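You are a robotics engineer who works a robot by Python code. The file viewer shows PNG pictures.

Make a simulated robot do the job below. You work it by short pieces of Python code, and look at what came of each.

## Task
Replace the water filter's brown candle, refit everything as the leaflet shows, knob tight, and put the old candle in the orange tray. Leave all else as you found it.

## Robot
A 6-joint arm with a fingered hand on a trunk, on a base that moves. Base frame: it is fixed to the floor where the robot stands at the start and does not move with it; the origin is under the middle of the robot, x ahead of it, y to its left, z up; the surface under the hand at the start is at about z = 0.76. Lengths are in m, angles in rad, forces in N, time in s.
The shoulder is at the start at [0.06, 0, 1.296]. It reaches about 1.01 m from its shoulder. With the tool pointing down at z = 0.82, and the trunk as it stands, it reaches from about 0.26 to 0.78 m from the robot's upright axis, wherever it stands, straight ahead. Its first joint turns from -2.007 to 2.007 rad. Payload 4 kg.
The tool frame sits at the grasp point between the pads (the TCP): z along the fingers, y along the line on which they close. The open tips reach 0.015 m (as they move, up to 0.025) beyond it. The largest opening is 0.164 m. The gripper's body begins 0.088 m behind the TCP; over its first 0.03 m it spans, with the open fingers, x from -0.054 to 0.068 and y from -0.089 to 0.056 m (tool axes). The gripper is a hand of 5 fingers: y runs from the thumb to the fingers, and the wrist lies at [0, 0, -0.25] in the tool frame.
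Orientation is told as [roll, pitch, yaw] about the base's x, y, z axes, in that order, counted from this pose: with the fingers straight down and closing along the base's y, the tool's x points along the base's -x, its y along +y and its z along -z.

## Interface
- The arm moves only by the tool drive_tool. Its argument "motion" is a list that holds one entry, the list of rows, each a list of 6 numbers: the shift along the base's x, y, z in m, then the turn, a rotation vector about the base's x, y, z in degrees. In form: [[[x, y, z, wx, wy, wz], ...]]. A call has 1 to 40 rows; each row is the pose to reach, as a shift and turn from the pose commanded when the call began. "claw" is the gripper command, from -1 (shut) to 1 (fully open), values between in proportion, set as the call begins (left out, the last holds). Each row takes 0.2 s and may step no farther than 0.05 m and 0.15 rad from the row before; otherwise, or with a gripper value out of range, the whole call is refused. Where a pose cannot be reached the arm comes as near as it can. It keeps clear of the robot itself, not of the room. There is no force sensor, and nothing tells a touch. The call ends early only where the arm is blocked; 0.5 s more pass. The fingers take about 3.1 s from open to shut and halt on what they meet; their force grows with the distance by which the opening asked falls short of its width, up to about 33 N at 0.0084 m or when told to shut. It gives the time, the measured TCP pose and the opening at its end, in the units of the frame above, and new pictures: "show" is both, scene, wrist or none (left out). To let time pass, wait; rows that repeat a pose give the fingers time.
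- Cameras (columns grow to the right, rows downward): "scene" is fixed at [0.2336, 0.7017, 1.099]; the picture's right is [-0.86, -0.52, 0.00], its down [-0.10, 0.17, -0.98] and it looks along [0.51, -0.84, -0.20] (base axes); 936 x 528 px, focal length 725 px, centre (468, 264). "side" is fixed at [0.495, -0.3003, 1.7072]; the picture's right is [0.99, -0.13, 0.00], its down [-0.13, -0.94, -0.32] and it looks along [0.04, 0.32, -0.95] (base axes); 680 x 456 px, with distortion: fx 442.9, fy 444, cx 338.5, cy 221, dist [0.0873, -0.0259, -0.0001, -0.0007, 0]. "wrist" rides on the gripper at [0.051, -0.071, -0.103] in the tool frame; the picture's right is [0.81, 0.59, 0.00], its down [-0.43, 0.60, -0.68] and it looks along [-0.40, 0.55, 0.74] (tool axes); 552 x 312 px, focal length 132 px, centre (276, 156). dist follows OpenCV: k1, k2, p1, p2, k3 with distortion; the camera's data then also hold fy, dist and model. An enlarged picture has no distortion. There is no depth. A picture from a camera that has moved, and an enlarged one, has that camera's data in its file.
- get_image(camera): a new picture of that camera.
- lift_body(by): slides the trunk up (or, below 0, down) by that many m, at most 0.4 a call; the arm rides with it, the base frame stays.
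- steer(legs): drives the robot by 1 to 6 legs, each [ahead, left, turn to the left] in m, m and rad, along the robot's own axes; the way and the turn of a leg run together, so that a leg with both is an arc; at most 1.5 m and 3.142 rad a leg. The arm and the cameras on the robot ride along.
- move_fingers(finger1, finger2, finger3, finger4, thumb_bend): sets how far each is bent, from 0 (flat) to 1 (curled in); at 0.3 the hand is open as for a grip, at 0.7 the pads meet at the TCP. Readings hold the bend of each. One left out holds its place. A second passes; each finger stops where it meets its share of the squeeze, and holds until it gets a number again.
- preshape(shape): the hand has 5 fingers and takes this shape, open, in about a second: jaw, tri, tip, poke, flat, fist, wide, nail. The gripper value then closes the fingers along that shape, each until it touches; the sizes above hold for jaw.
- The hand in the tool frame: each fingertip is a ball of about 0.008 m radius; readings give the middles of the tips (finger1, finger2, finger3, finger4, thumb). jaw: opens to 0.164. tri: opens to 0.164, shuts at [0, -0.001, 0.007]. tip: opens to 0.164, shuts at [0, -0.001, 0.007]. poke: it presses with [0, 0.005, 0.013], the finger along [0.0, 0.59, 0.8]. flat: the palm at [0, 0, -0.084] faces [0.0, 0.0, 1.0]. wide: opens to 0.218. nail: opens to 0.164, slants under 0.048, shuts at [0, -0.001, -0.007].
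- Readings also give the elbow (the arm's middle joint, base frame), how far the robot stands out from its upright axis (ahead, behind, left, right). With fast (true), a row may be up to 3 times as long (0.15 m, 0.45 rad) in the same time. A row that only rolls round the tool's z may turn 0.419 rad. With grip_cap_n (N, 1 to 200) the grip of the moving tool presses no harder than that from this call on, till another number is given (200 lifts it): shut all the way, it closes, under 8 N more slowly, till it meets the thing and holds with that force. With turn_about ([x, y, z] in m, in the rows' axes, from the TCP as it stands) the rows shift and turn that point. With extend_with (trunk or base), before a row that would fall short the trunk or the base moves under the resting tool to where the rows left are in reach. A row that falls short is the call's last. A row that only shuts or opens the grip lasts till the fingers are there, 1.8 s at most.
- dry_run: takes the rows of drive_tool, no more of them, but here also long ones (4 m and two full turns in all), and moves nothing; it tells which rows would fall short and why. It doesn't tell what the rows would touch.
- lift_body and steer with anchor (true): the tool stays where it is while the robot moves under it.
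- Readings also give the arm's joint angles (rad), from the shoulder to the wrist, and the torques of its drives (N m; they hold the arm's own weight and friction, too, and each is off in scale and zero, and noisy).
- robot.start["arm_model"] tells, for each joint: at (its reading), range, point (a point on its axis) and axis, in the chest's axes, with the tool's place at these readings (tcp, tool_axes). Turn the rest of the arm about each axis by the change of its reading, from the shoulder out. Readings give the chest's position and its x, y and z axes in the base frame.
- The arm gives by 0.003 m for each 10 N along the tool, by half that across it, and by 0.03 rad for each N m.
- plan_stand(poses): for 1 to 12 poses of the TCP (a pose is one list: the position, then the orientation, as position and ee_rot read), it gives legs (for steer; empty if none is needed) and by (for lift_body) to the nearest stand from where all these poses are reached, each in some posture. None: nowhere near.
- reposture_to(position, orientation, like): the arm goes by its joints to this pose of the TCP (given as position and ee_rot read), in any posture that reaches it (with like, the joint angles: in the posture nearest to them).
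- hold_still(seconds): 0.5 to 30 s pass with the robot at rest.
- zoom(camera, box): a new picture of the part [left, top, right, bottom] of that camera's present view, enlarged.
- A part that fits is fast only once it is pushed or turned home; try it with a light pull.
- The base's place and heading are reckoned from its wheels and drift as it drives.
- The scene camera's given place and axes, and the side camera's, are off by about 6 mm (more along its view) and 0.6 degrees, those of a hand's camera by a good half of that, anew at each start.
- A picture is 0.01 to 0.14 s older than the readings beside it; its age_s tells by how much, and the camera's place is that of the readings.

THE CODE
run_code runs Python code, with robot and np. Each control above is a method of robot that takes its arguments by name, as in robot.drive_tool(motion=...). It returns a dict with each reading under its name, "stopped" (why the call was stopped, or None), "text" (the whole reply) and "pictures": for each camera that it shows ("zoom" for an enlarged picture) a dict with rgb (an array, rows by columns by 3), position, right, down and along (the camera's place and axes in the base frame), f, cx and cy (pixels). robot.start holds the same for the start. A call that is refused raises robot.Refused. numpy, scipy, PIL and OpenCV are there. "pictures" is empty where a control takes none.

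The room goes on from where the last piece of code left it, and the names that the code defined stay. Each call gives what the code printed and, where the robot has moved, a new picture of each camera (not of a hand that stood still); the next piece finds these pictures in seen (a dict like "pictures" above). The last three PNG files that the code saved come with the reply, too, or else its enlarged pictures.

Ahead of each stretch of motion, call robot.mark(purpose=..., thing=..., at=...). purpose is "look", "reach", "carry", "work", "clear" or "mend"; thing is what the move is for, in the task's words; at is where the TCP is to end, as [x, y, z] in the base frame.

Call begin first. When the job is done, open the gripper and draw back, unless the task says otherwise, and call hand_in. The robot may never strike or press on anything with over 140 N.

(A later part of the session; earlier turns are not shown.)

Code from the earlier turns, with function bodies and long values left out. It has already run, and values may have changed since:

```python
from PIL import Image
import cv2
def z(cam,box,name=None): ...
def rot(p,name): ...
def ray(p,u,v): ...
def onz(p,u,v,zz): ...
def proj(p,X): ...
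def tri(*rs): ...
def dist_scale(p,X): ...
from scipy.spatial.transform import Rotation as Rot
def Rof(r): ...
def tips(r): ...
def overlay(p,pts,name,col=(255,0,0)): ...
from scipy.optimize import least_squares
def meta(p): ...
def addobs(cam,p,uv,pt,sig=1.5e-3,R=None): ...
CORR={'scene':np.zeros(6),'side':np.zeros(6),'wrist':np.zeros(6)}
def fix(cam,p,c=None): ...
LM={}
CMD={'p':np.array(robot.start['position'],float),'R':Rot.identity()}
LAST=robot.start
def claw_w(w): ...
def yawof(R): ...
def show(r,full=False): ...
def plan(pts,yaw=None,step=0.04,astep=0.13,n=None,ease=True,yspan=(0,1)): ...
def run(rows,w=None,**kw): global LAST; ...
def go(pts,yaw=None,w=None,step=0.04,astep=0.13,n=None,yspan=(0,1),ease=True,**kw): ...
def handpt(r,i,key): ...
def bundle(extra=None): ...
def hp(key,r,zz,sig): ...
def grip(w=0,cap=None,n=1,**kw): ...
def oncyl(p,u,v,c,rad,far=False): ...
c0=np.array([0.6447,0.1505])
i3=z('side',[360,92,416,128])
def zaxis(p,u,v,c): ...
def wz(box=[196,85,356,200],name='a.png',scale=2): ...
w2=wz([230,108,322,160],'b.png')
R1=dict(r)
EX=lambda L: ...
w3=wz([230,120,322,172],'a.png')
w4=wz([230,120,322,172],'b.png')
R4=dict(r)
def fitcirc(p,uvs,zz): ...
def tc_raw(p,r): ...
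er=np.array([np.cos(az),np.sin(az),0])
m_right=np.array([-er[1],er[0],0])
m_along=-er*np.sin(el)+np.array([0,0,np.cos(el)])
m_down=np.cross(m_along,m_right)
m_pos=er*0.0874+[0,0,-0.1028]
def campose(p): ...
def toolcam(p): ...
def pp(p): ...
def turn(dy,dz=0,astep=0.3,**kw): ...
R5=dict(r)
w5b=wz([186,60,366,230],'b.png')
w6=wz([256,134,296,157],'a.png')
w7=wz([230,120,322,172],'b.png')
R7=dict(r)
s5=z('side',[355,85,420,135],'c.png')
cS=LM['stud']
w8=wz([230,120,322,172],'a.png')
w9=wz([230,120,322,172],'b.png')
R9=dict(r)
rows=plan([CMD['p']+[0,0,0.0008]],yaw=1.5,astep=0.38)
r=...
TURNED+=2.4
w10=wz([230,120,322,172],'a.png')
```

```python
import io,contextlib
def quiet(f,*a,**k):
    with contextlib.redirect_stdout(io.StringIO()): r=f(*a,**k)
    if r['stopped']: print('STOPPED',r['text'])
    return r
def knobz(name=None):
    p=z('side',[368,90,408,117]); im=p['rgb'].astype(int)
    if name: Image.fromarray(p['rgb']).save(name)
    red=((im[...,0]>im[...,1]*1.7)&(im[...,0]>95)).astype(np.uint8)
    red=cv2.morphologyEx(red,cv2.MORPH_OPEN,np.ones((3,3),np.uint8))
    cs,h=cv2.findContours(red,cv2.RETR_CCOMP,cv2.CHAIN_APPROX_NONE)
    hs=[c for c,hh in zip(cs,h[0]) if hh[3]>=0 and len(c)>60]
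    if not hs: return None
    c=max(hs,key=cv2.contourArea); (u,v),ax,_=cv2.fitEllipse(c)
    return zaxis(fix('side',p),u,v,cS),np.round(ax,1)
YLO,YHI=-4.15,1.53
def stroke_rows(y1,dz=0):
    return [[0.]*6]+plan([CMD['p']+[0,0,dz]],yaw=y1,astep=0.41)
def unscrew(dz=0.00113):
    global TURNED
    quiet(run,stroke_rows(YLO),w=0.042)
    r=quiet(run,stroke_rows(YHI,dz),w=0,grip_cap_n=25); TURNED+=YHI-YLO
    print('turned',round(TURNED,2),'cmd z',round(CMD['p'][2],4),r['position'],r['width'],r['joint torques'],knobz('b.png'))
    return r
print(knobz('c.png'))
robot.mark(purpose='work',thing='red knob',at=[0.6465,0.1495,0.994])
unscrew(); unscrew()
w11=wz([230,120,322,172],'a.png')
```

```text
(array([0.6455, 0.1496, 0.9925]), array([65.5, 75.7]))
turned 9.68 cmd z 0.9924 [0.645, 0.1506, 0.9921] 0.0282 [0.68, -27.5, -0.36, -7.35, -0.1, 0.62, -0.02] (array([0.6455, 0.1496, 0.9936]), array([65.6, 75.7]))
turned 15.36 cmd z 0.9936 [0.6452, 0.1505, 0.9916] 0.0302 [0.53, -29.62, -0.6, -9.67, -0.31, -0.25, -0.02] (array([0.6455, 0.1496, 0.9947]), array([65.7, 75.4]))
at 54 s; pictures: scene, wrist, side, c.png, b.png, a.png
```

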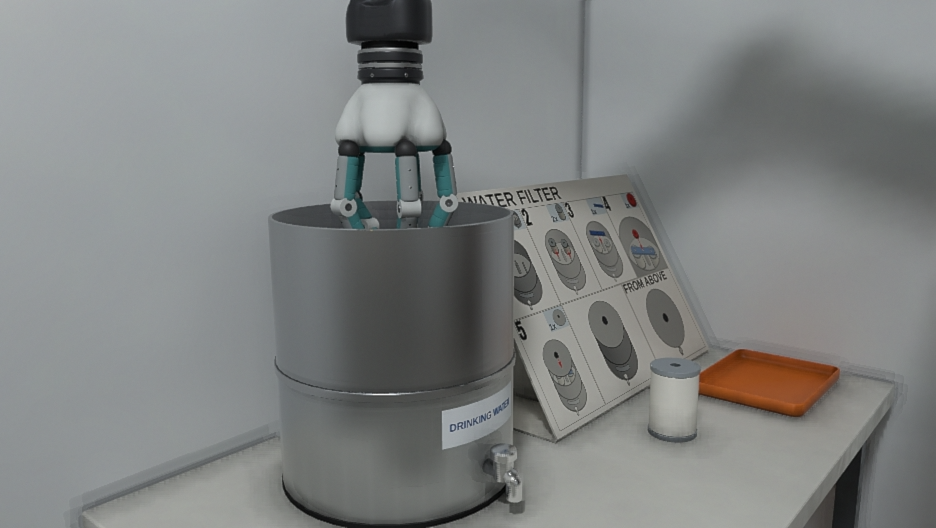

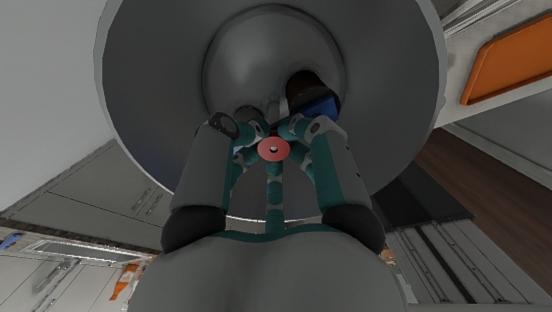

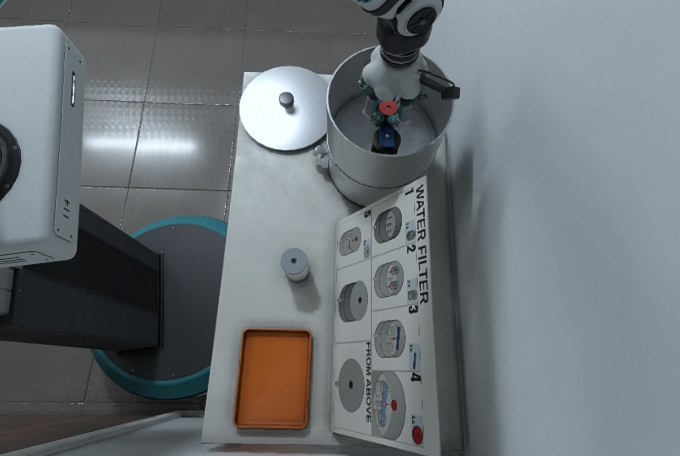

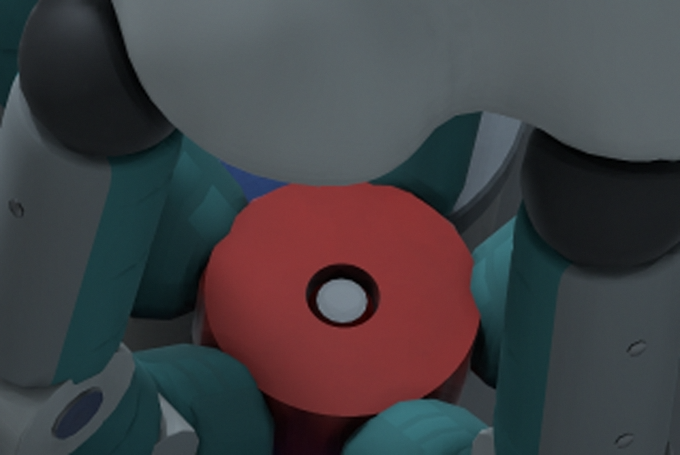

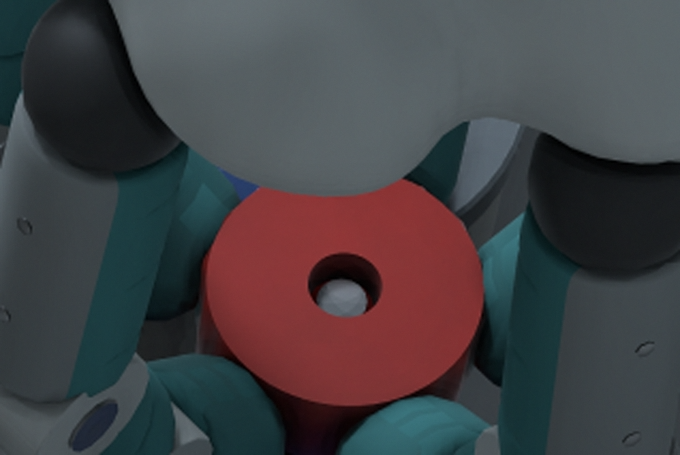

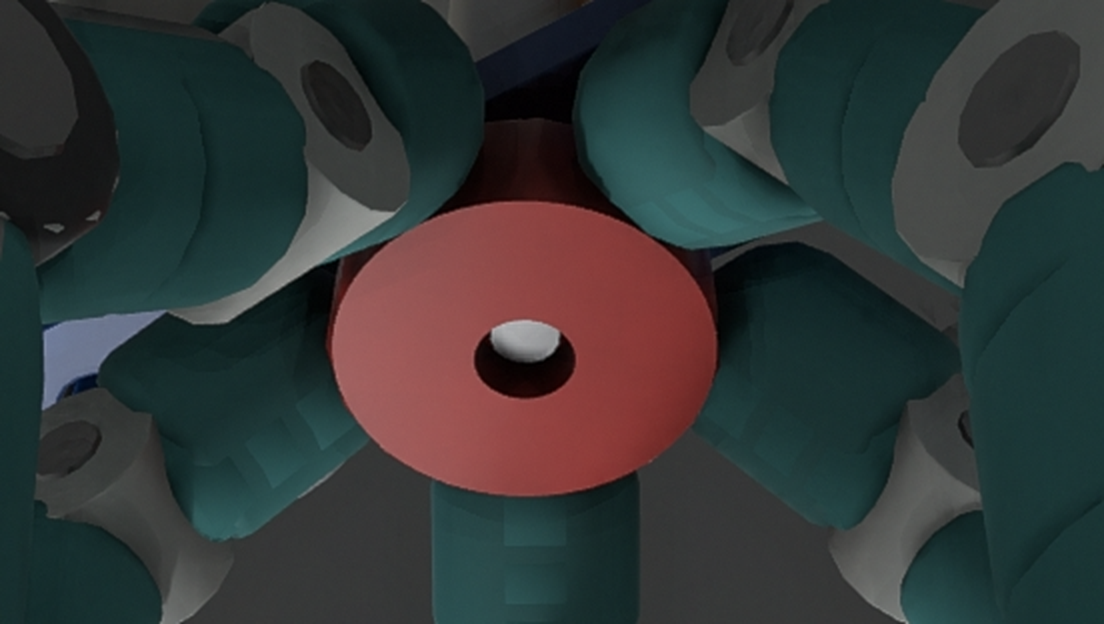

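```python
KZ=[0.9947]
def unscrew(dz=0.00113):
    global TURNED
    quiet(run,stroke_rows(YLO),w=0.042)
    r=quiet(run,stroke_rows(YHI,dz),w=0,grip_cap_n=25); TURNED+=YHI-YLO
    k=knobz('b.png')
    print('turned',round(TURNED,2),'cmd z',round(CMD['p'][2],4),r['position'],r['width'],r['joint torques'],k)
    return r,k
for i in range(3):
    r,k=unscrew()
    if k is None or r['stopped']: break
    KZ.append(k[0][2])
    if abs(KZ[-1]-KZ[-2]-0.00113)>0.0004 or r['width']<0.025: break
w11=wz([230,120,322,172],'a.png')
```

```text
turned 21.04 cmd z 0.9947 [0.6445, 0.149, 0.995] 0.0296 [-1.3, -27.21, -0.31, -6.64, 0.33, 0.76, 0.0] (array([0.6455, 0.1496, 0.9958]), array([65.5, 75.7]))
turned 26.72 cmd z 0.9958 [0.647, 0.1514, 0.9965] 0.0269 [0.31, -25.98, -0.35, -5.99, 0.03, 0.67, 0.04] (array([0.6452, 0.1497, 0.9966]), array([66.7, 75.8]))
turned 32.4 cmd z 0.9969 [0.6449, 0.1509, 0.9967] 0.032 [-0.04, -26.48, -0.58, -7.72, 0.28, -0.33, -0.01] (array([0.6452, 0.1497, 1.0002]), array([65.7, 75.7]))
at 84 s; pictures: scene, wrist, side, b.png, a.png
```

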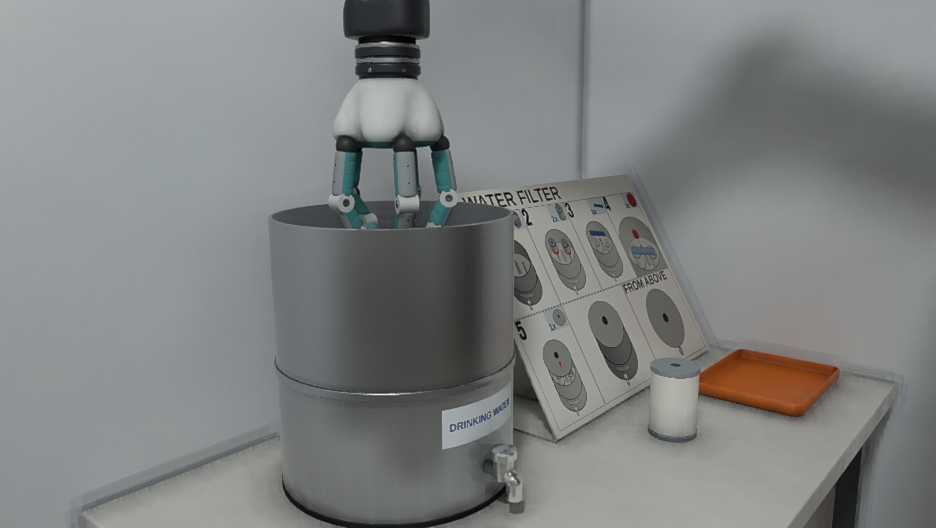

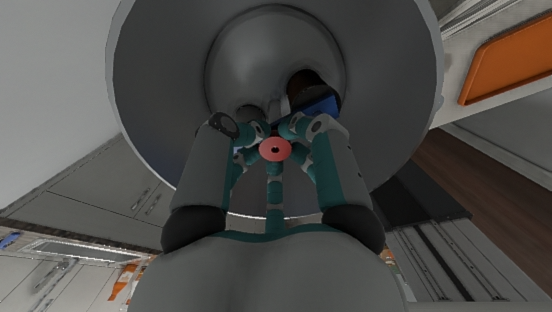

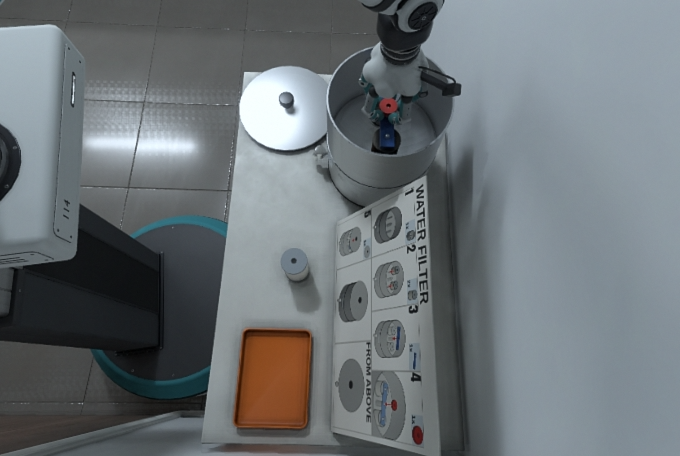

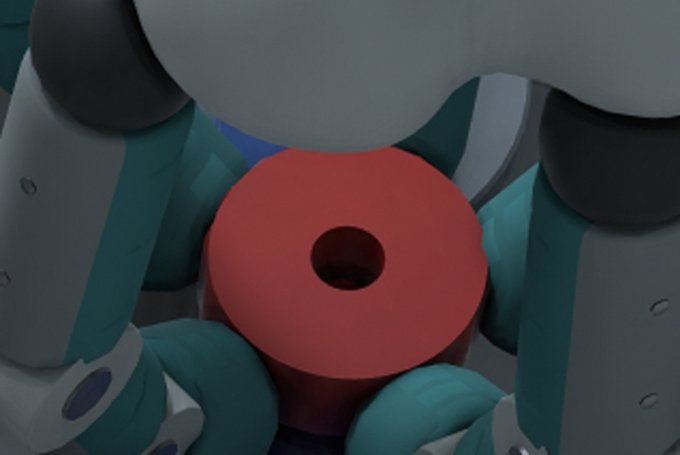

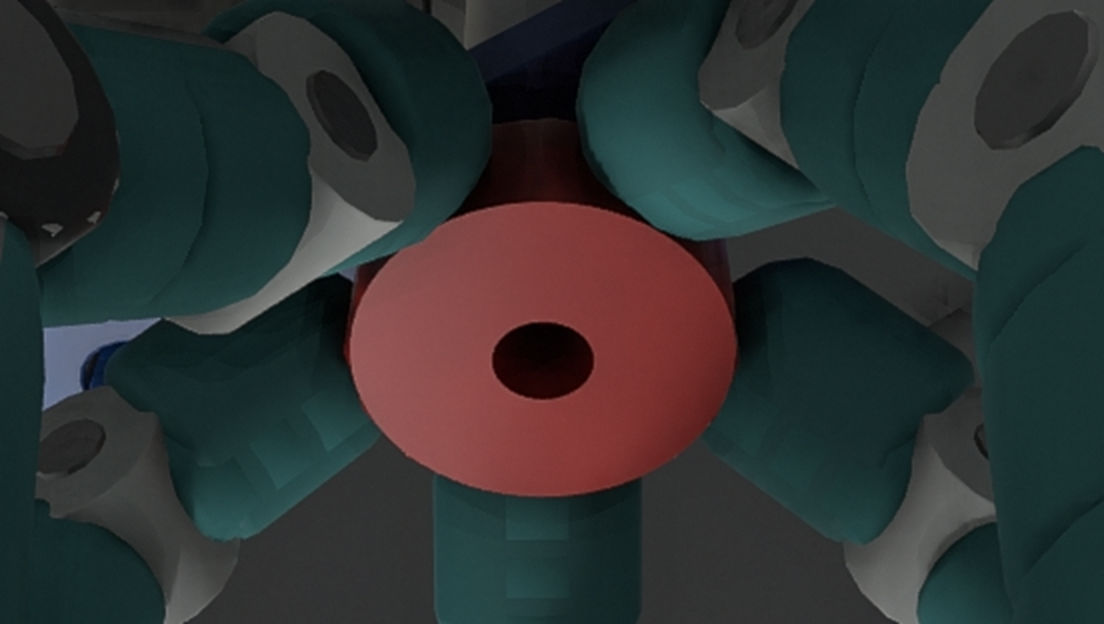

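```python
KFREE=dict(p=CMD['p'].copy(),r=dict(LAST)); wK=w11
robot.mark(purpose='carry',thing='red knob',at=[0.43,0.12,0.776])
p0=CMD['p'].copy()
r=run([[0,0,dz,0,0,0] for dz in [0.003,0.007,0.012,0.02,0.032,0.046,0.058]])
a=z('scene',[340,130,445,215],'a.png'); k_=a
b=z('side',[355,72,425,160],'b.png'); sb=b
w12=wz([216,80,336,172],'c.png'); R12=dict(r)
```

```text
t 85.5 pos [0.6463, 0.1492, 1.0565] rot [-0.003, 0.001, 1.529] w 0.032 bend [0.64, 0.64, 0.64, 0.64, 0.62] stopped None
  cmd [0.6465 0.1495 1.0549] 1.53 q [-0.25, 0.731, 0.0, 1.525, -0.003, 0.881, -2.85] tq [0.75, -24.97, -0.32, -8.03, -0.19, 0.3, 0.05]
at 86 s; pictures: scene, wrist, side, a.png, b.png, c.png
```

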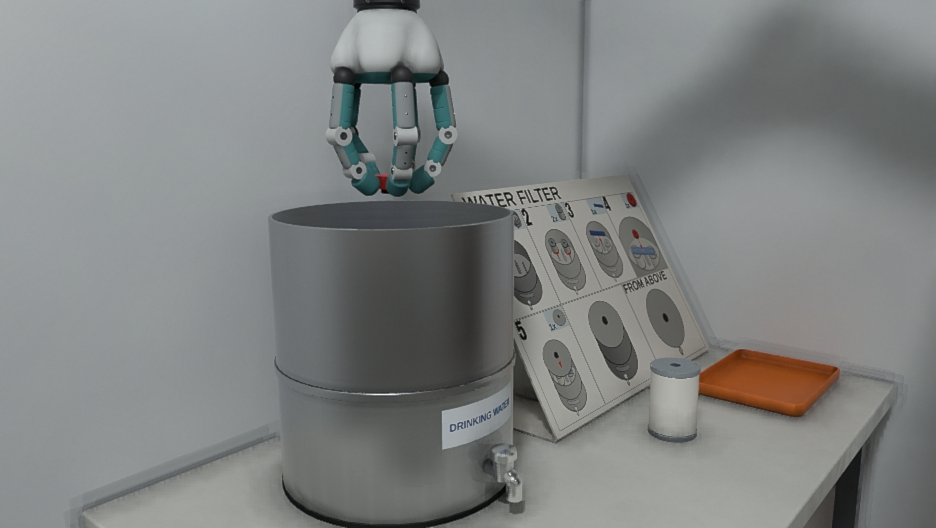

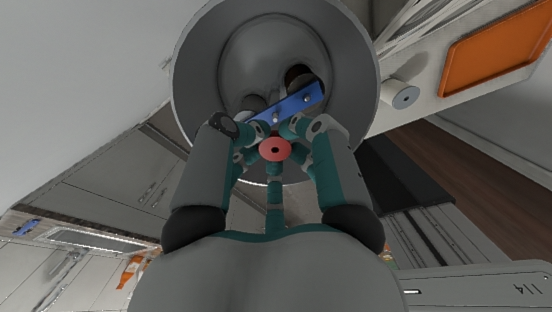

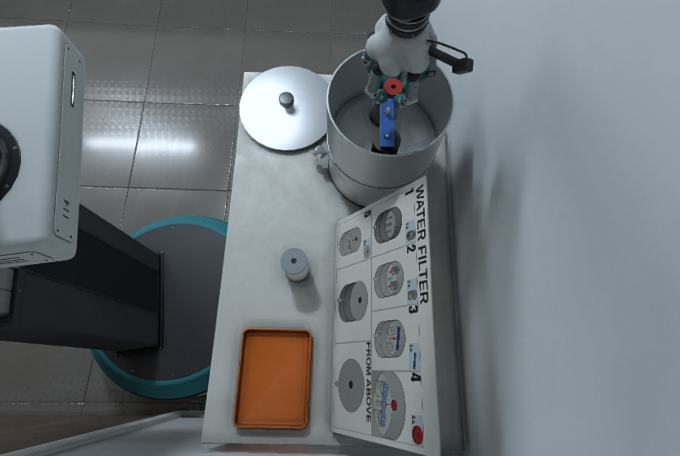

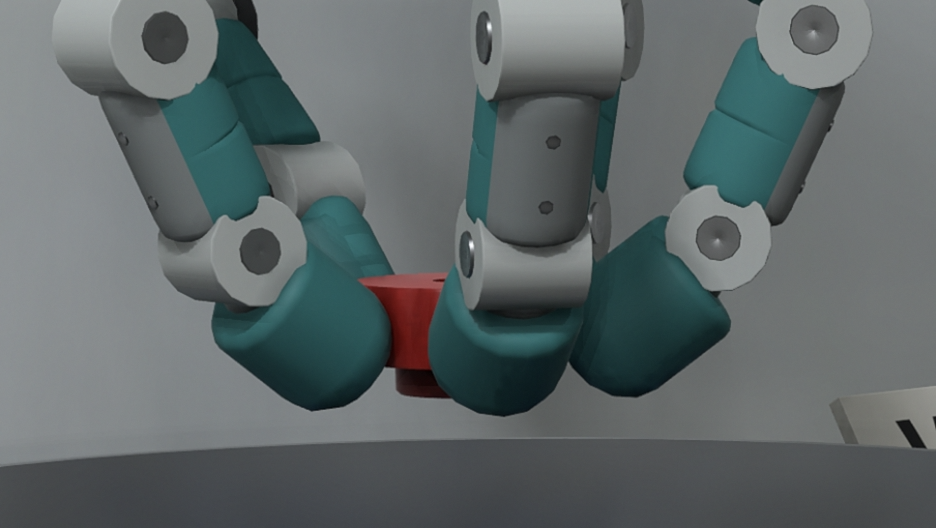

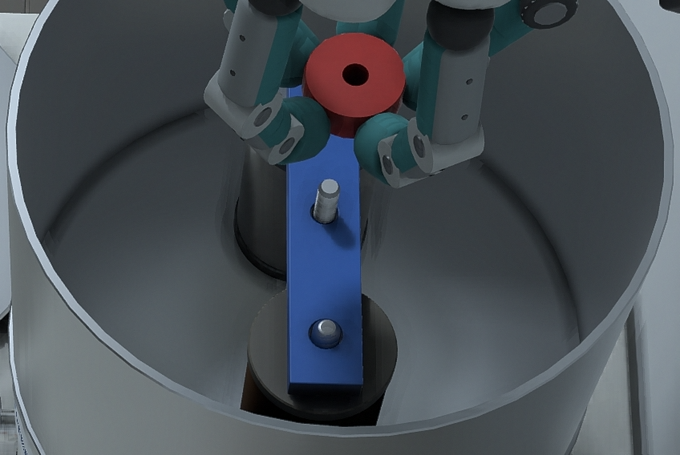

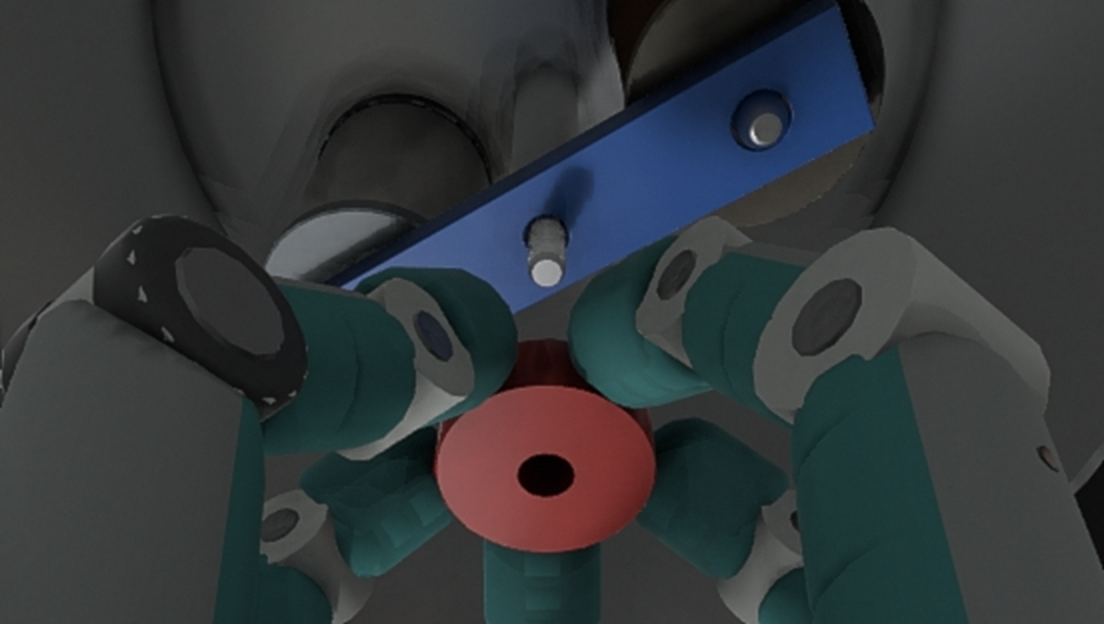

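```python
addobs('wrist',w12,(546/2,273/2),'stud',5e-3); addobs('wrist',w12,(766/2,129/2),'pinB',5e-3)
KT=np.array([0.43,0.12,0.7745])
rows=plan([[0.61,0.146,1.085],[0.50,0.13,1.07],[0.44,0.121,0.97],[0.43,0.12,0.79]],yaw=0.0,astep=0.14,yspan=(0.0,0.8))
Q=np.array(rows)[:,:3]+CMD['p']; print(np.c_[Q,np.linalg.norm(Q[:,:2]-c0,axis=1),np.array(rows)[:,5]])
e=np.array(rows[-1]); rows+= [list(e+[0,0,-0.009,0,0,0]),list(e+[0,0,-0.0135,0,0,0]),list(e+[0,0,-0.0155,0,0,0])]
print(robot.dry_run(motion=[rows])['text'])
```

```text
[[  0.6343   0.1485   1.0697   0.0106  -4.037 ]
 [  0.6183   0.1469   1.083    0.0267  -8.9772]
 [  0.5973   0.1445   1.0847   0.0477 -14.7004]
 [  0.5696   0.1406   1.0827   0.0757 -21.0859]
 [  0.5383   0.1359   1.0786   0.1074 -28.0135]
 [  0.5091   0.1314   1.0727   0.1369 -35.3625]
 [  0.4865   0.128    1.0618   0.1598 -43.0127]
 [  0.4653   0.1247   1.036    0.1813 -50.8436]
 [  0.4484   0.1222   1.002    0.1983 -58.7346]
 [  0.4399   0.121    0.9691   0.2069 -66.5655]
 [  0.4368   0.1207   0.9394   0.21   -74.2156]
 [  0.4343   0.1204   0.9101   0.2125 -81.5647]
 [  0.4325   0.1202   0.8816   0.2144 -87.6625]
 [  0.4312   0.1201   0.8546   0.2156 -87.6625]
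 [  0.4305   0.12     0.8299   0.2164 -87.6625]
 [  0.4301   0.12     0.8081   0.2168 -87.6625]
 [  0.43     0.12     0.79     0.2169 -87.6625]]
every row is in reach
fingertips at the last pose, as now bent (base frame): [[0.409, 0.114, 0.77], [0.417, 0.139, 0.77], [0.442, 0.138, 0.769], [0.449, 0.114, 0.77], [0.429, 0.1, 0.77]]
at 86 s; pictures: scene, wrist, side
```

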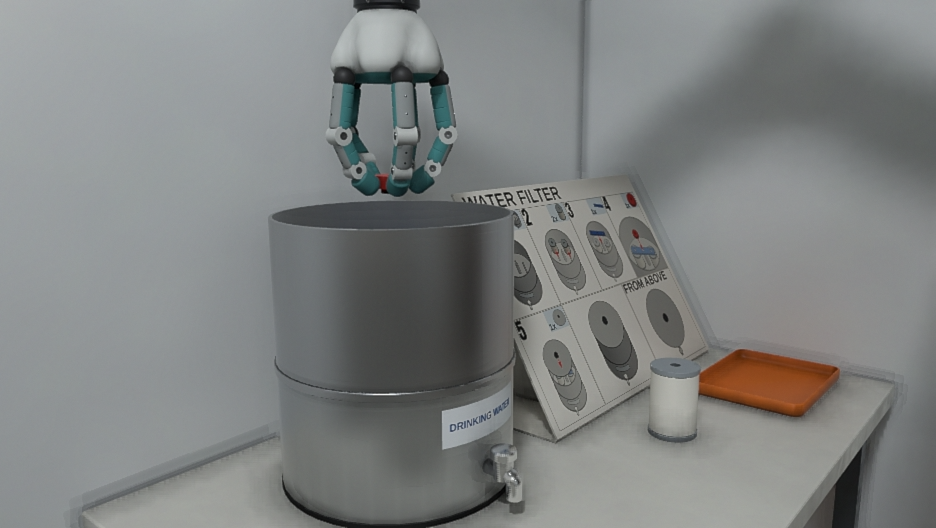

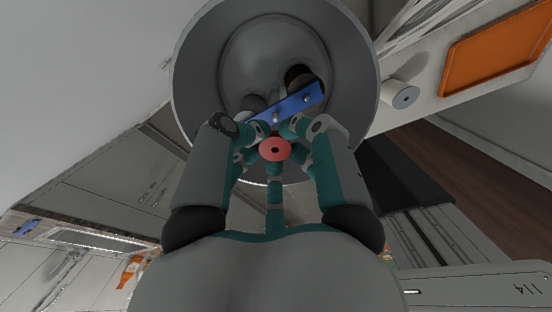

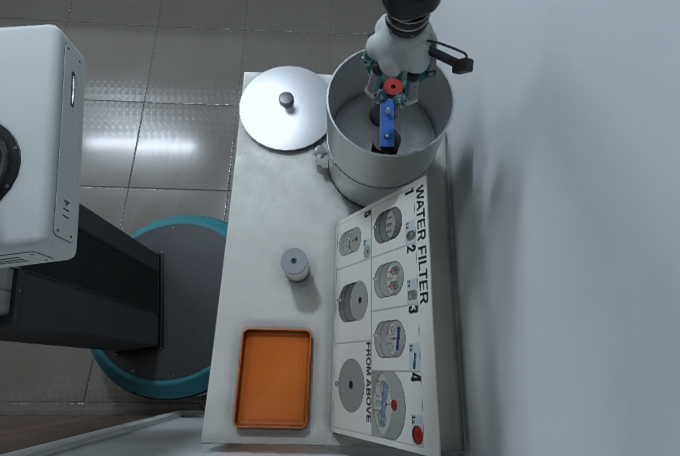

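```python
r=run(rows)
sk=z('scene',[555,440,700,528],'a.png')
B1=z('side',[350,72,426,162]); Image.fromarray(B1['rgb']).resize((1360,910),Image.LANCZOS).save('b.png')
w13=wz([230,120,322,172],'c.png'); print(*pp(w13))
```

```text
t 90.0 pos [0.4294, 0.1212, 0.7753] rot [0.0, 0.003, 0.0] w 0.0314 bend [0.64, 0.64, 0.64, 0.64, 0.62] stopped None
  cmd [0.43   0.12   0.7745] 0.0 q [-0.312, 1.079, 0.0, 2.018, 0.04, 0.047, -1.299] tq [0.93, -21.82, -0.34, -0.79, -0.24, 0.27, 0.02]
[0.4304 0.1202 0.7746] [-0.0006  0.0041  0.0002]
at 90 s; pictures: scene, wrist, side, a.png, b.png, c.png
```

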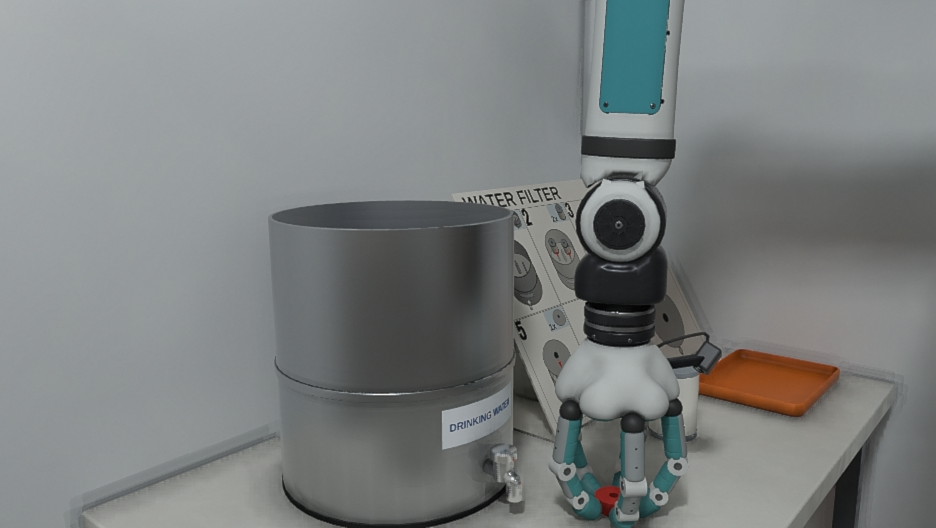

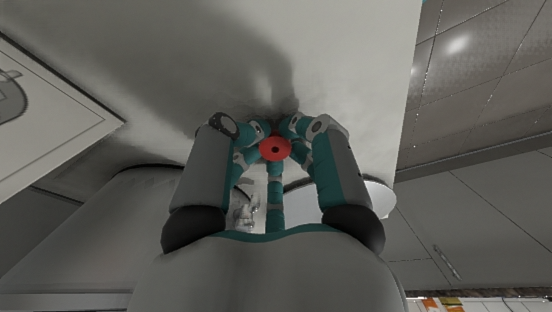

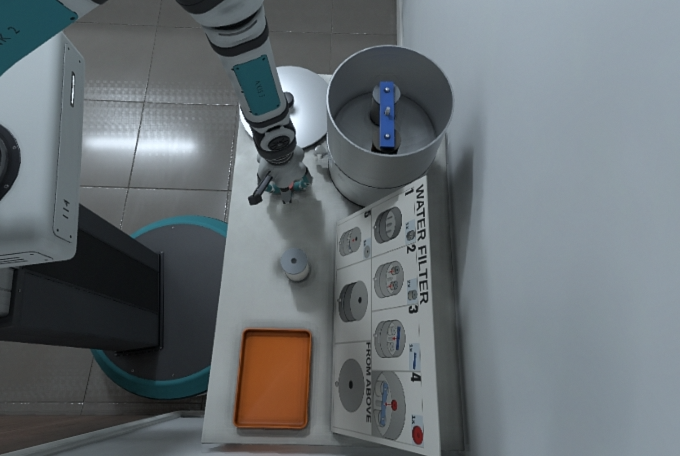

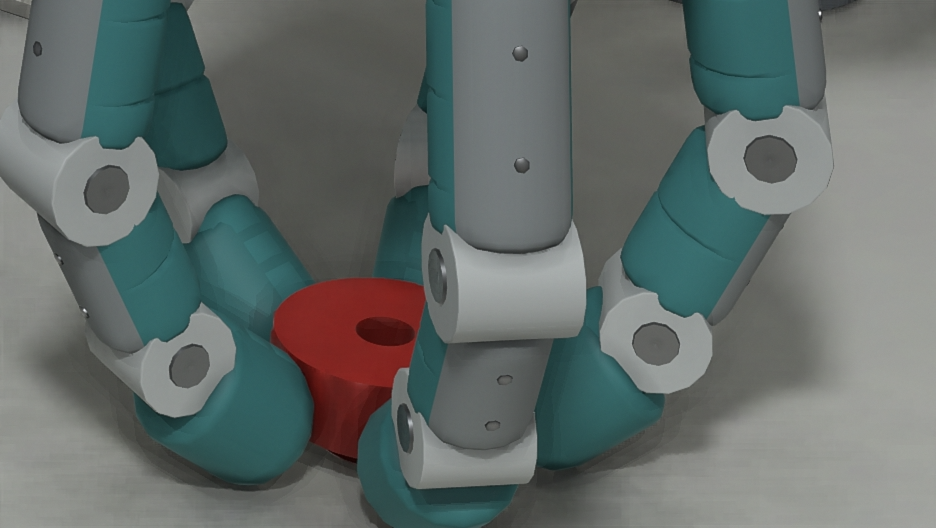

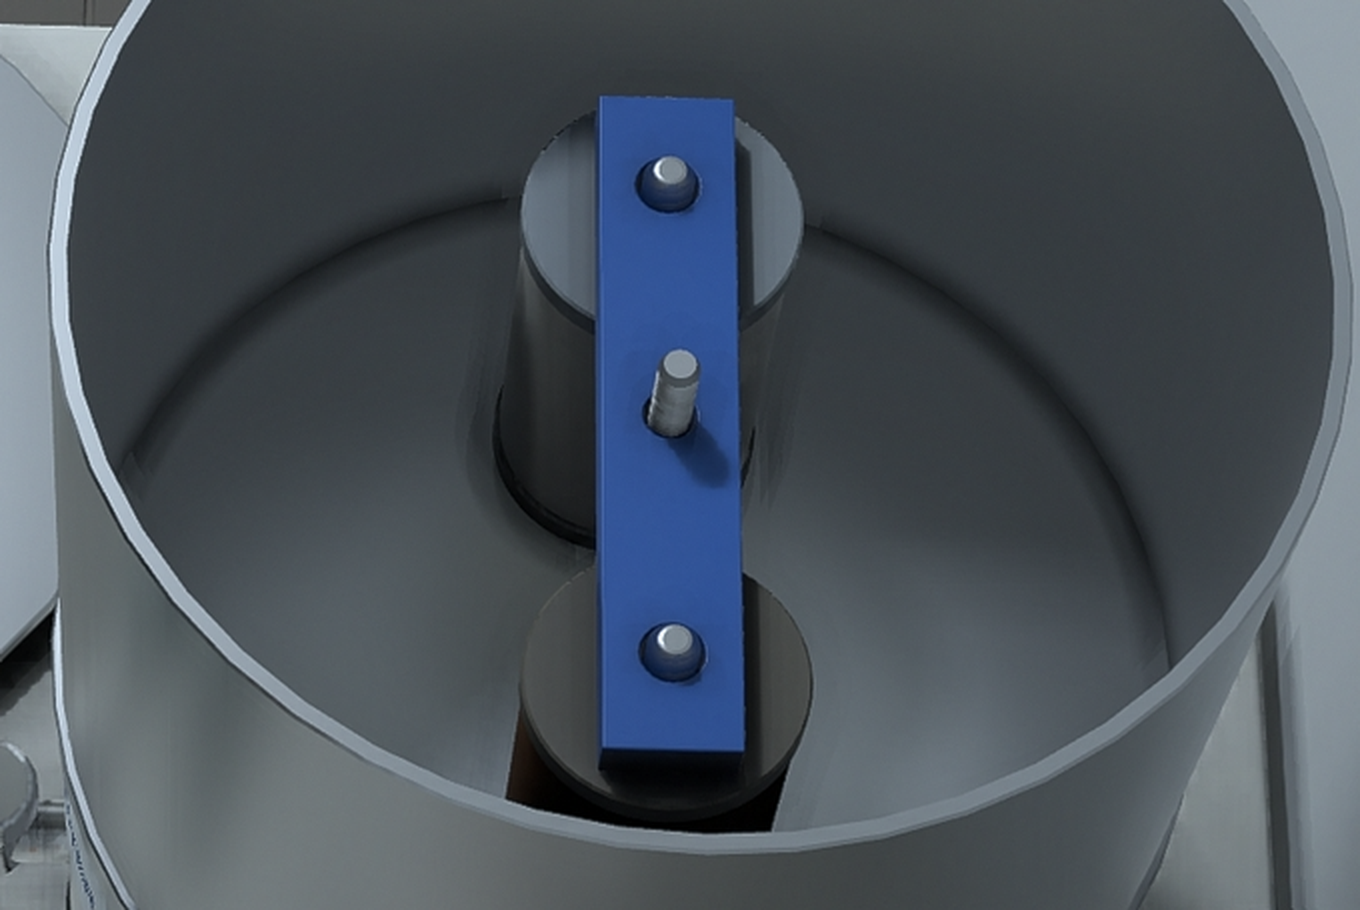

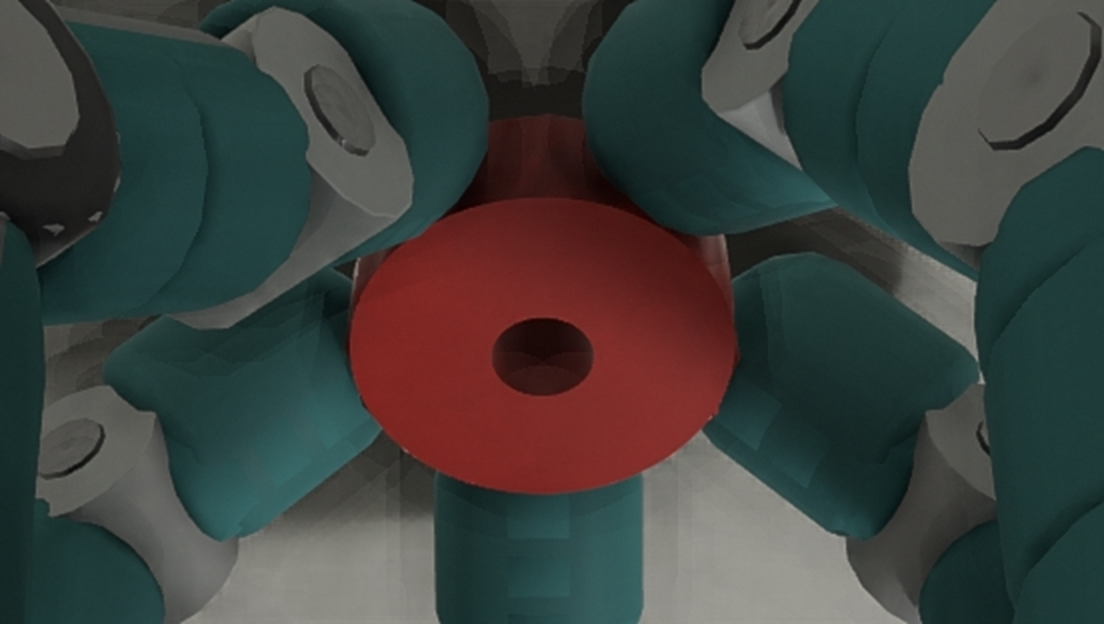

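```python
KT=CMD['p'].copy()
robot.mark(purpose='clear',thing='red knob',at=[0.43,0.12,0.81])
r=grip(0.05)
w14=wz([230,120,322,172],'c.png')
robot.mark(purpose='reach',thing='blue bar',at=[0.6465,0.1495,0.976])
YB=-1.727
rows=plan([[0.43,0.12,0.83],[0.445,0.122,0.99],[0.51,0.131,1.075],[0.62,0.146,1.065],[0.6465,0.1495,1.012]],yaw=YB,astep=0.14,yspan=(0.1,0.95),step=0.045)
Q=np.array(rows)[:,:3]+CMD['p']; print(np.c_[Q,np.linalg.norm(Q[:,:2]-c0,axis=1),np.array(rows)[:,5]])
d=robot.dry_run(motion=[rows]); print(d['text'])
assert 'every row' in d['text']
r=run(rows)
r=robot.move_fingers(finger1=0.325,finger4=0.325); LAST=r; show(r); print(r['fingertips'])
w15=wz([196,70,356,200],'a.png'); print(*pp(w15)); R15=dict(r)
sk=z('scene',[555,440,700,528],'b.png')
```

```text
t 91.4 pos [0.4291, 0.1214, 0.7754] rot [0.0, 0.003, 0.0] w 0.0501 bend [0.58, 0.58, 0.58, 0.58, 0.58] stopped None
  cmd [0.43   0.12   0.7745] 0.0 q [-0.312, 1.077, 0.0, 2.018, 0.038, 0.045, -1.297] tq [0.91, -22.07, -0.25, -0.7, -0.25, 0.16, 0.04]
[[  0.43     0.12     0.7916   0.2169  -0.    ]
 [  0.43     0.12     0.8124   0.2169  -0.    ]
 [  0.43     0.12     0.8363   0.2168  -2.9103]
 [  0.4307   0.1201   0.8636   0.2161  -9.1979]
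 [  0.4325   0.1203   0.8936   0.2144 -16.0246]
 [  0.4354   0.1207   0.9252   0.2114 -23.2823]
 [  0.4394   0.1213   0.9571   0.2073 -30.8634]
 [  0.4446   0.1219   0.9877   0.2022 -38.6601]
 [  0.456    0.1235   1.0209   0.1906 -46.5646]
 [  0.4774   0.1265   1.0542   0.169  -54.4691]
 [  0.5026   0.13     1.0737   0.1435 -62.2658]
 [  0.5302   0.1338   1.0746   0.1157 -69.8469]
 [  0.5644   0.1385   1.0727   0.0812 -77.1047]
 [  0.5962   0.1428   1.0695   0.0491 -83.9313]
 [  0.6185   0.1458   1.0654   0.0266 -90.2189]
 [  0.6318   0.1476   1.0534   0.0132 -95.8599]
 [  0.641    0.1488   1.0322   0.0041 -98.9498]
 [  0.6465   0.1495   1.012    0.0021 -98.9498]]
every row is in reach
fingertips at the last pose, as now bent (base frame): [[0.64, 0.183, 1.007], [0.675, 0.165, 1.007], [0.669, 0.126, 1.006], [0.631, 0.121, 1.006], [0.613, 0.155, 1.006]]
t 95.5 pos [0.6447, 0.1503, 1.0127] rot [-0.006, 0.001, -1.725] w 0.0495 bend [0.58, 0.58, 0.58, 0.58, 0.58] stopped None
  cmd [0.6465 0.1495 1.012 ] -1.727 q [-0.25, 0.805, 0.0, 1.522, 0.005, 0.817, 0.4] tq [1.05, -25.95, -0.39, -7.09, -0.13, 0.2, -0.05]
t 96.7 pos [0.6448, 0.1507, 1.0127] rot [-0.006, -0.001, -1.725] w 0.0607 bend [0.35, 0.58, 0.58, 0.35, 0.58] stopped None
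  cmd [0.6465 0.1495 1.012 ] -1.727 q [-0.25, 0.805, 0.0, 1.522, 0.005, 0.817, 0.4] tq [0.98, -25.78, -0.44, -7.17, -0.13, 0.3, -0.02]
[[0.0752, -0.0242, 0.0088], [0.0204, 0.0266, 0.0062], [-0.0198, 0.0271, 0.0067], [-0.0754, -0.0245, 0.0075], [0.0, -0.0327, 0.0071]]
[0.6462 0.1506 1.0122] [-0.0053  0.0011 -1.7235]
at 97 s; pictures: scene, wrist, side, c.png, a.png, b.png
```

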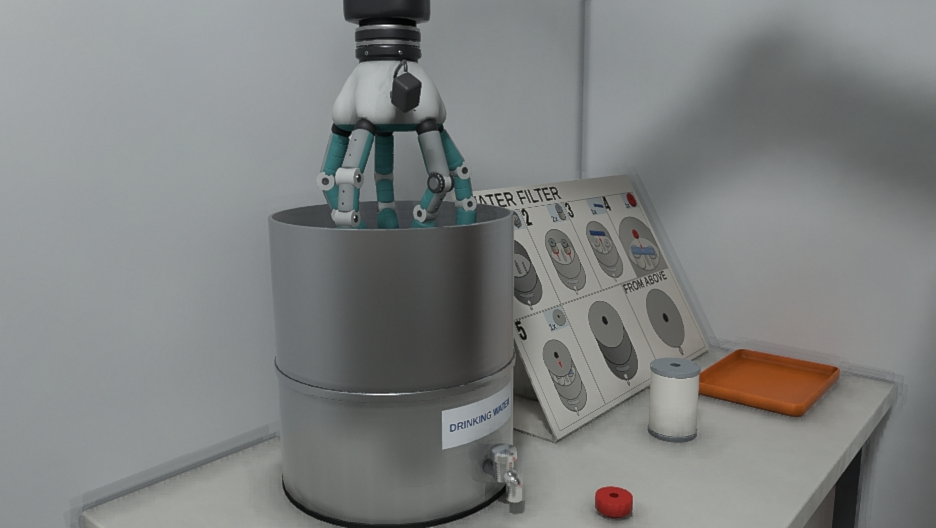

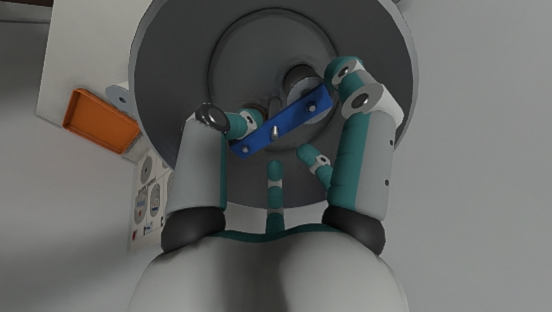

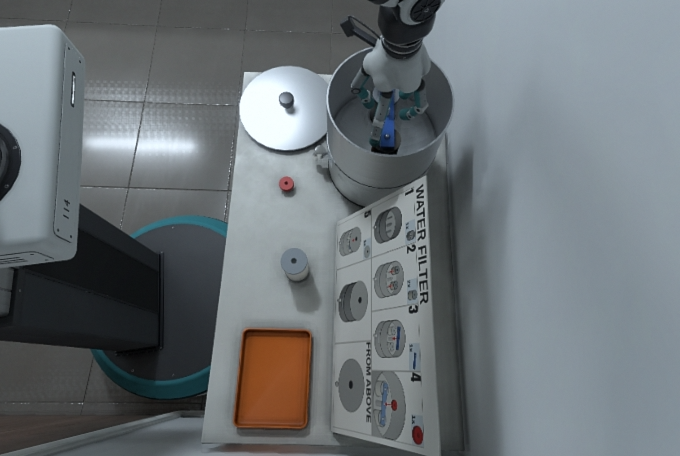

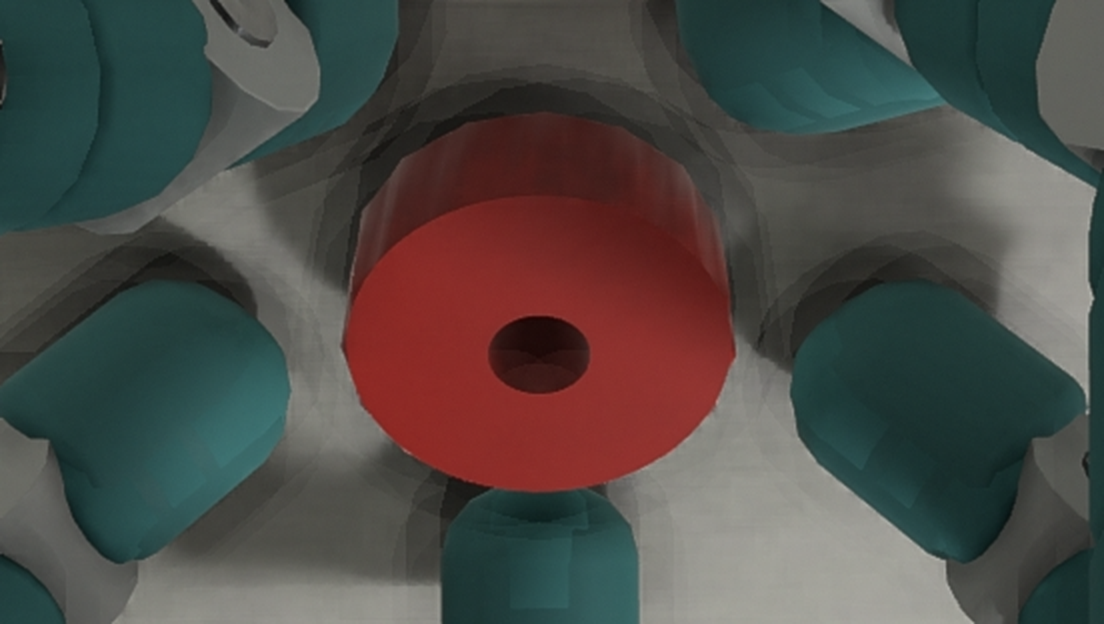

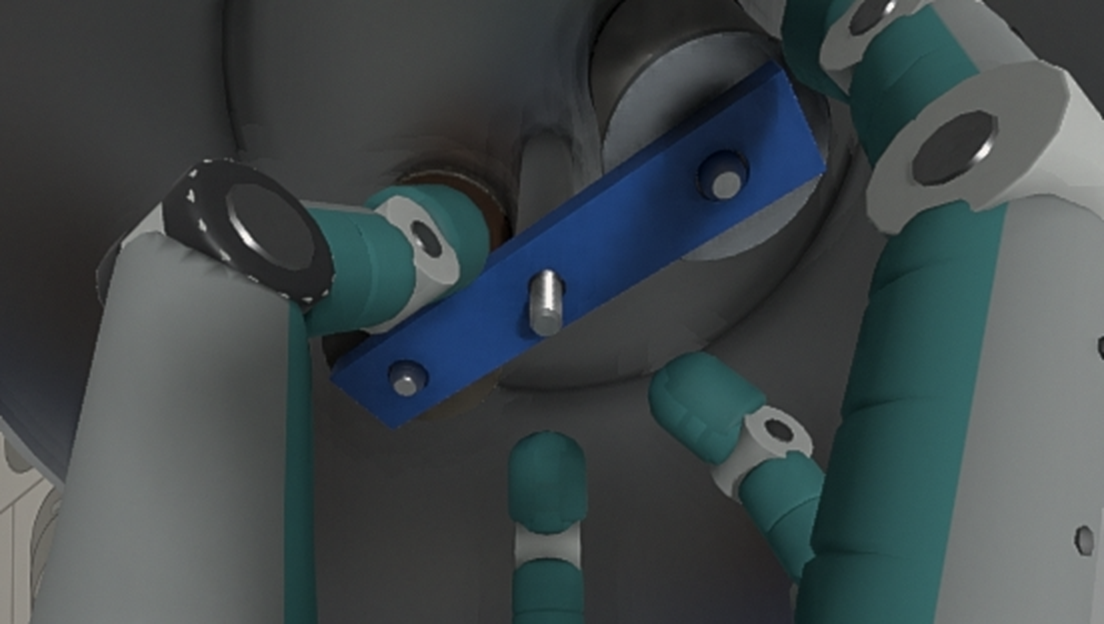

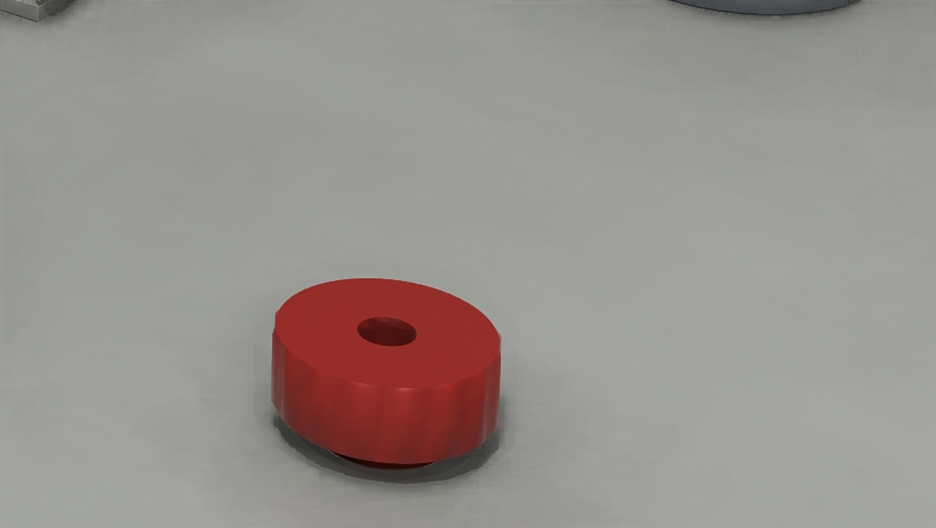

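```python
WOBS=[]  # (picture, reading, [(name, uv)])
def wobs(p,r,items,s=2): WOBS.append((meta(p),{k:r[k] for k in ['position','ee_rot']} if r else None,[(n,np.array(uv,float)/s) for n,uv in items]))
wobs(w2,R1,[('stud',(511.5,291)),('pinB',(972,279))])
wobs(w3,R4,[('stud',(539.5,306)),('pinB',(1047,281))])
wobs(w5b,R5,[('stud',(546,306)),('pinF',(578,114))])
wobs(w7,R7,[('stud',(535,329))])
wobs(w9,R9,[('stud',(544,341))])
wobs(w12,R12,[('stud',(546,273)),('pinB',(766,129))])
wobs(w15,R15,[('stud',(546,322)),('pinB',(404,386)),('pinF',(725,185))])
ONAX=[(w4,(539,305),0.005),(w8,(542,342),-0.0003),(w9,(543.5,344.5),-0.0005),(w10,(541.5,344),-0.0005),(wK,(543,360),-0.003),(w13,(542.5,356),-0.0025)]
SIDEOBS=[('stud',B1,(680/2,364/2)),('pinB',B1,(674/2,638/2)),('pinF',B1,(670/2,168/2))]
def avgpose(p,r):
    P,Rh=campose(p)
    if r is None: return P,Rh
    return (P+np.array(r['position']))/2,Rot.from_matrix([Rh,Rof(r)]).mean().as_matrix()
def wbundle():
    names=['stud','pinB','pinF']; L0={'stud':LM['stud'],'pinB':LM['pinB'],'pinF':2*LM['stud']-LM['pinB']-[0,0,0.024]}
    x0=np.r_[np.zeros(6),np.concatenate([L0[n] for n in names]),np.zeros(3),np.zeros(6*len(WOBS))]
    PS=[avgpose(p,r) for p,r,_ in WOBS]
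    def res(x):
        c=x[:6]; L={n:x[6+3*i:9+3*i] for i,n in enumerate(names)}; so=x[15:18]
        r=list(c/np.array([.002,.002,.004,.004,.004,.004]))+list(so/0.0015)
        def tcam(p):
            q=dict(p); q['position']=m_pos; q['right'],q['down'],q['along']=m_right,m_down,m_along
            return fix('wrist',q,c)
        for i,(p,rr,items) in enumerate(WOBS):
            d=x[18+6*i:24+6*i]; r+=list(d/np.array([.0005]*3+[.0012]*3))
            P=PS[i][0]+d[:3]; Rh=Rot.from_rotvec(d[3:]).as_matrix()@PS[i][1]; q=tcam(p)
            for n,uv in items: r+=list((proj(q,Rh.T@(L[n]-P))[0]-uv)/0.7)
        for p,uv,zz in ONAX:
            X=onz(tcam(p),uv[0]/2,uv[1]/2,zz); r+=[X@m_right/0.0005,X@er/0.0015]
        for n,p,uv in SIDEOBS: r+=list((proj(fix('side',p),L[n]+so)[0]-uv)/0.7)
        r+=list((L['pinB'][:2]+L['pinF'][:2]-2*L['stud'][:2])/0.0001)+[(L['pinB'][2]-L['pinF'][2])/0.0001]
        return np.array(r)
    s=least_squares(res,x0,x_scale=1e-3)
    return s,{n:s.x[6+3*i:9+3*i] for i,n in enumerate(names)}
s,PL=wbundle(); print(s.cost,len(s.fun),s.x[:6],s.x[15:18],PL)
CORR['wrist']=s.x[:6]; SO=s.x[15:18]
d=PL['pinF']-PL['pinB']; print('spacing',np.linalg.norm(d),'dir',np.arctan2(d[1],d[0])-np.pi)
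tc=toolcam(w15); zt=avgpose(w15,R15)[0][2]
for n,uv in [('stud',(546,322)),('pinB',(404,386)),('pinF',(725,185))]: print(n,onz(tc,uv[0]/2,uv[1]/2,zt-PL[n][2]))
```

```text
13.070580726916727 98 [ 0.0007  0.0024 -0.0016 -0.0001  0.0027  0.0048] [-0.0004 -0.0003 -0.0003] {'stud': array([0.646 , 0.1504, 0.9913]), 'pinB': array([0.6382, 0.101 , 0.9791]), 'pinF': array([0.6537, 0.1999, 0.9791])}
spacing 0.10004596732784478 dir -1.726765790302169
stud [-0.0004  0.0002  0.0211]
pinB [-0.0512  0.0006  0.0333]
pinF [0.0489 0.001  0.0333]
at 97 s; pictures: none, as the robot has not moved
```

```python
r=go([[0.6465,0.1495,0.976]],step=0.012,grip_cap_n=15)
print(r['fingertips'])
r=robot.move_fingers(finger2=0.7,finger3=0.7,thumb_bend=0.7); LAST=r; show(r); print(r['fingertips'])
w16=wz([196,85,356,200],'a.png'); print(*pp(w16)); R16=dict(r); BARP=CMD['p'].copy()
s8=z('side',[350,72,426,162],'b.png')
```

```text
t 97.8 pos [0.6447, 0.1507, 0.9766] rot [-0.009, 0.001, -1.725] w 0.0669 bend [0.32, 0.58, 0.58, 0.32, 0.58] stopped None
  cmd [0.6465 0.1495 0.976 ] -1.727 q [-0.248, 0.873, 0.0, 1.506, 0.005, 0.766, 0.398] tq [1.13, -26.48, -0.22, -6.87, -0.15, 0.21, -0.02]
[[0.0818, -0.0271, 0.0067], [0.0204, 0.0266, 0.0062], [-0.0198, 0.0271, 0.0067], [-0.0822, -0.0269, 0.0075], [0.0, -0.0327, 0.0071]]
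t 99.1 pos [0.6434, 0.15, 0.977] rot [-0.005, 0.0, -1.725] w 0.0675 bend [0.32, 0.6, 0.6, 0.32, 0.7] stopped None
  cmd [0.6465 0.1495 0.976 ] -1.727 q [-0.248, 0.869, 0.0, 1.51, 0.005, 0.764, 0.398] tq [1.21, -26.01, -0.4, -7.59, -0.27, -0.13, -0.01]
[[0.0818, -0.0271, 0.0067], [0.015, 0.0206, 0.0101], [-0.0138, 0.0216, 0.0109], [-0.0822, -0.0269, 0.0075], [-0.0007, -0.0163, 0.0091]]
[0.645  0.1494 0.9778] [-0.0056  0.0009 -1.7244]
at 99 s; pictures: scene, wrist, side, a.png, b.png
```

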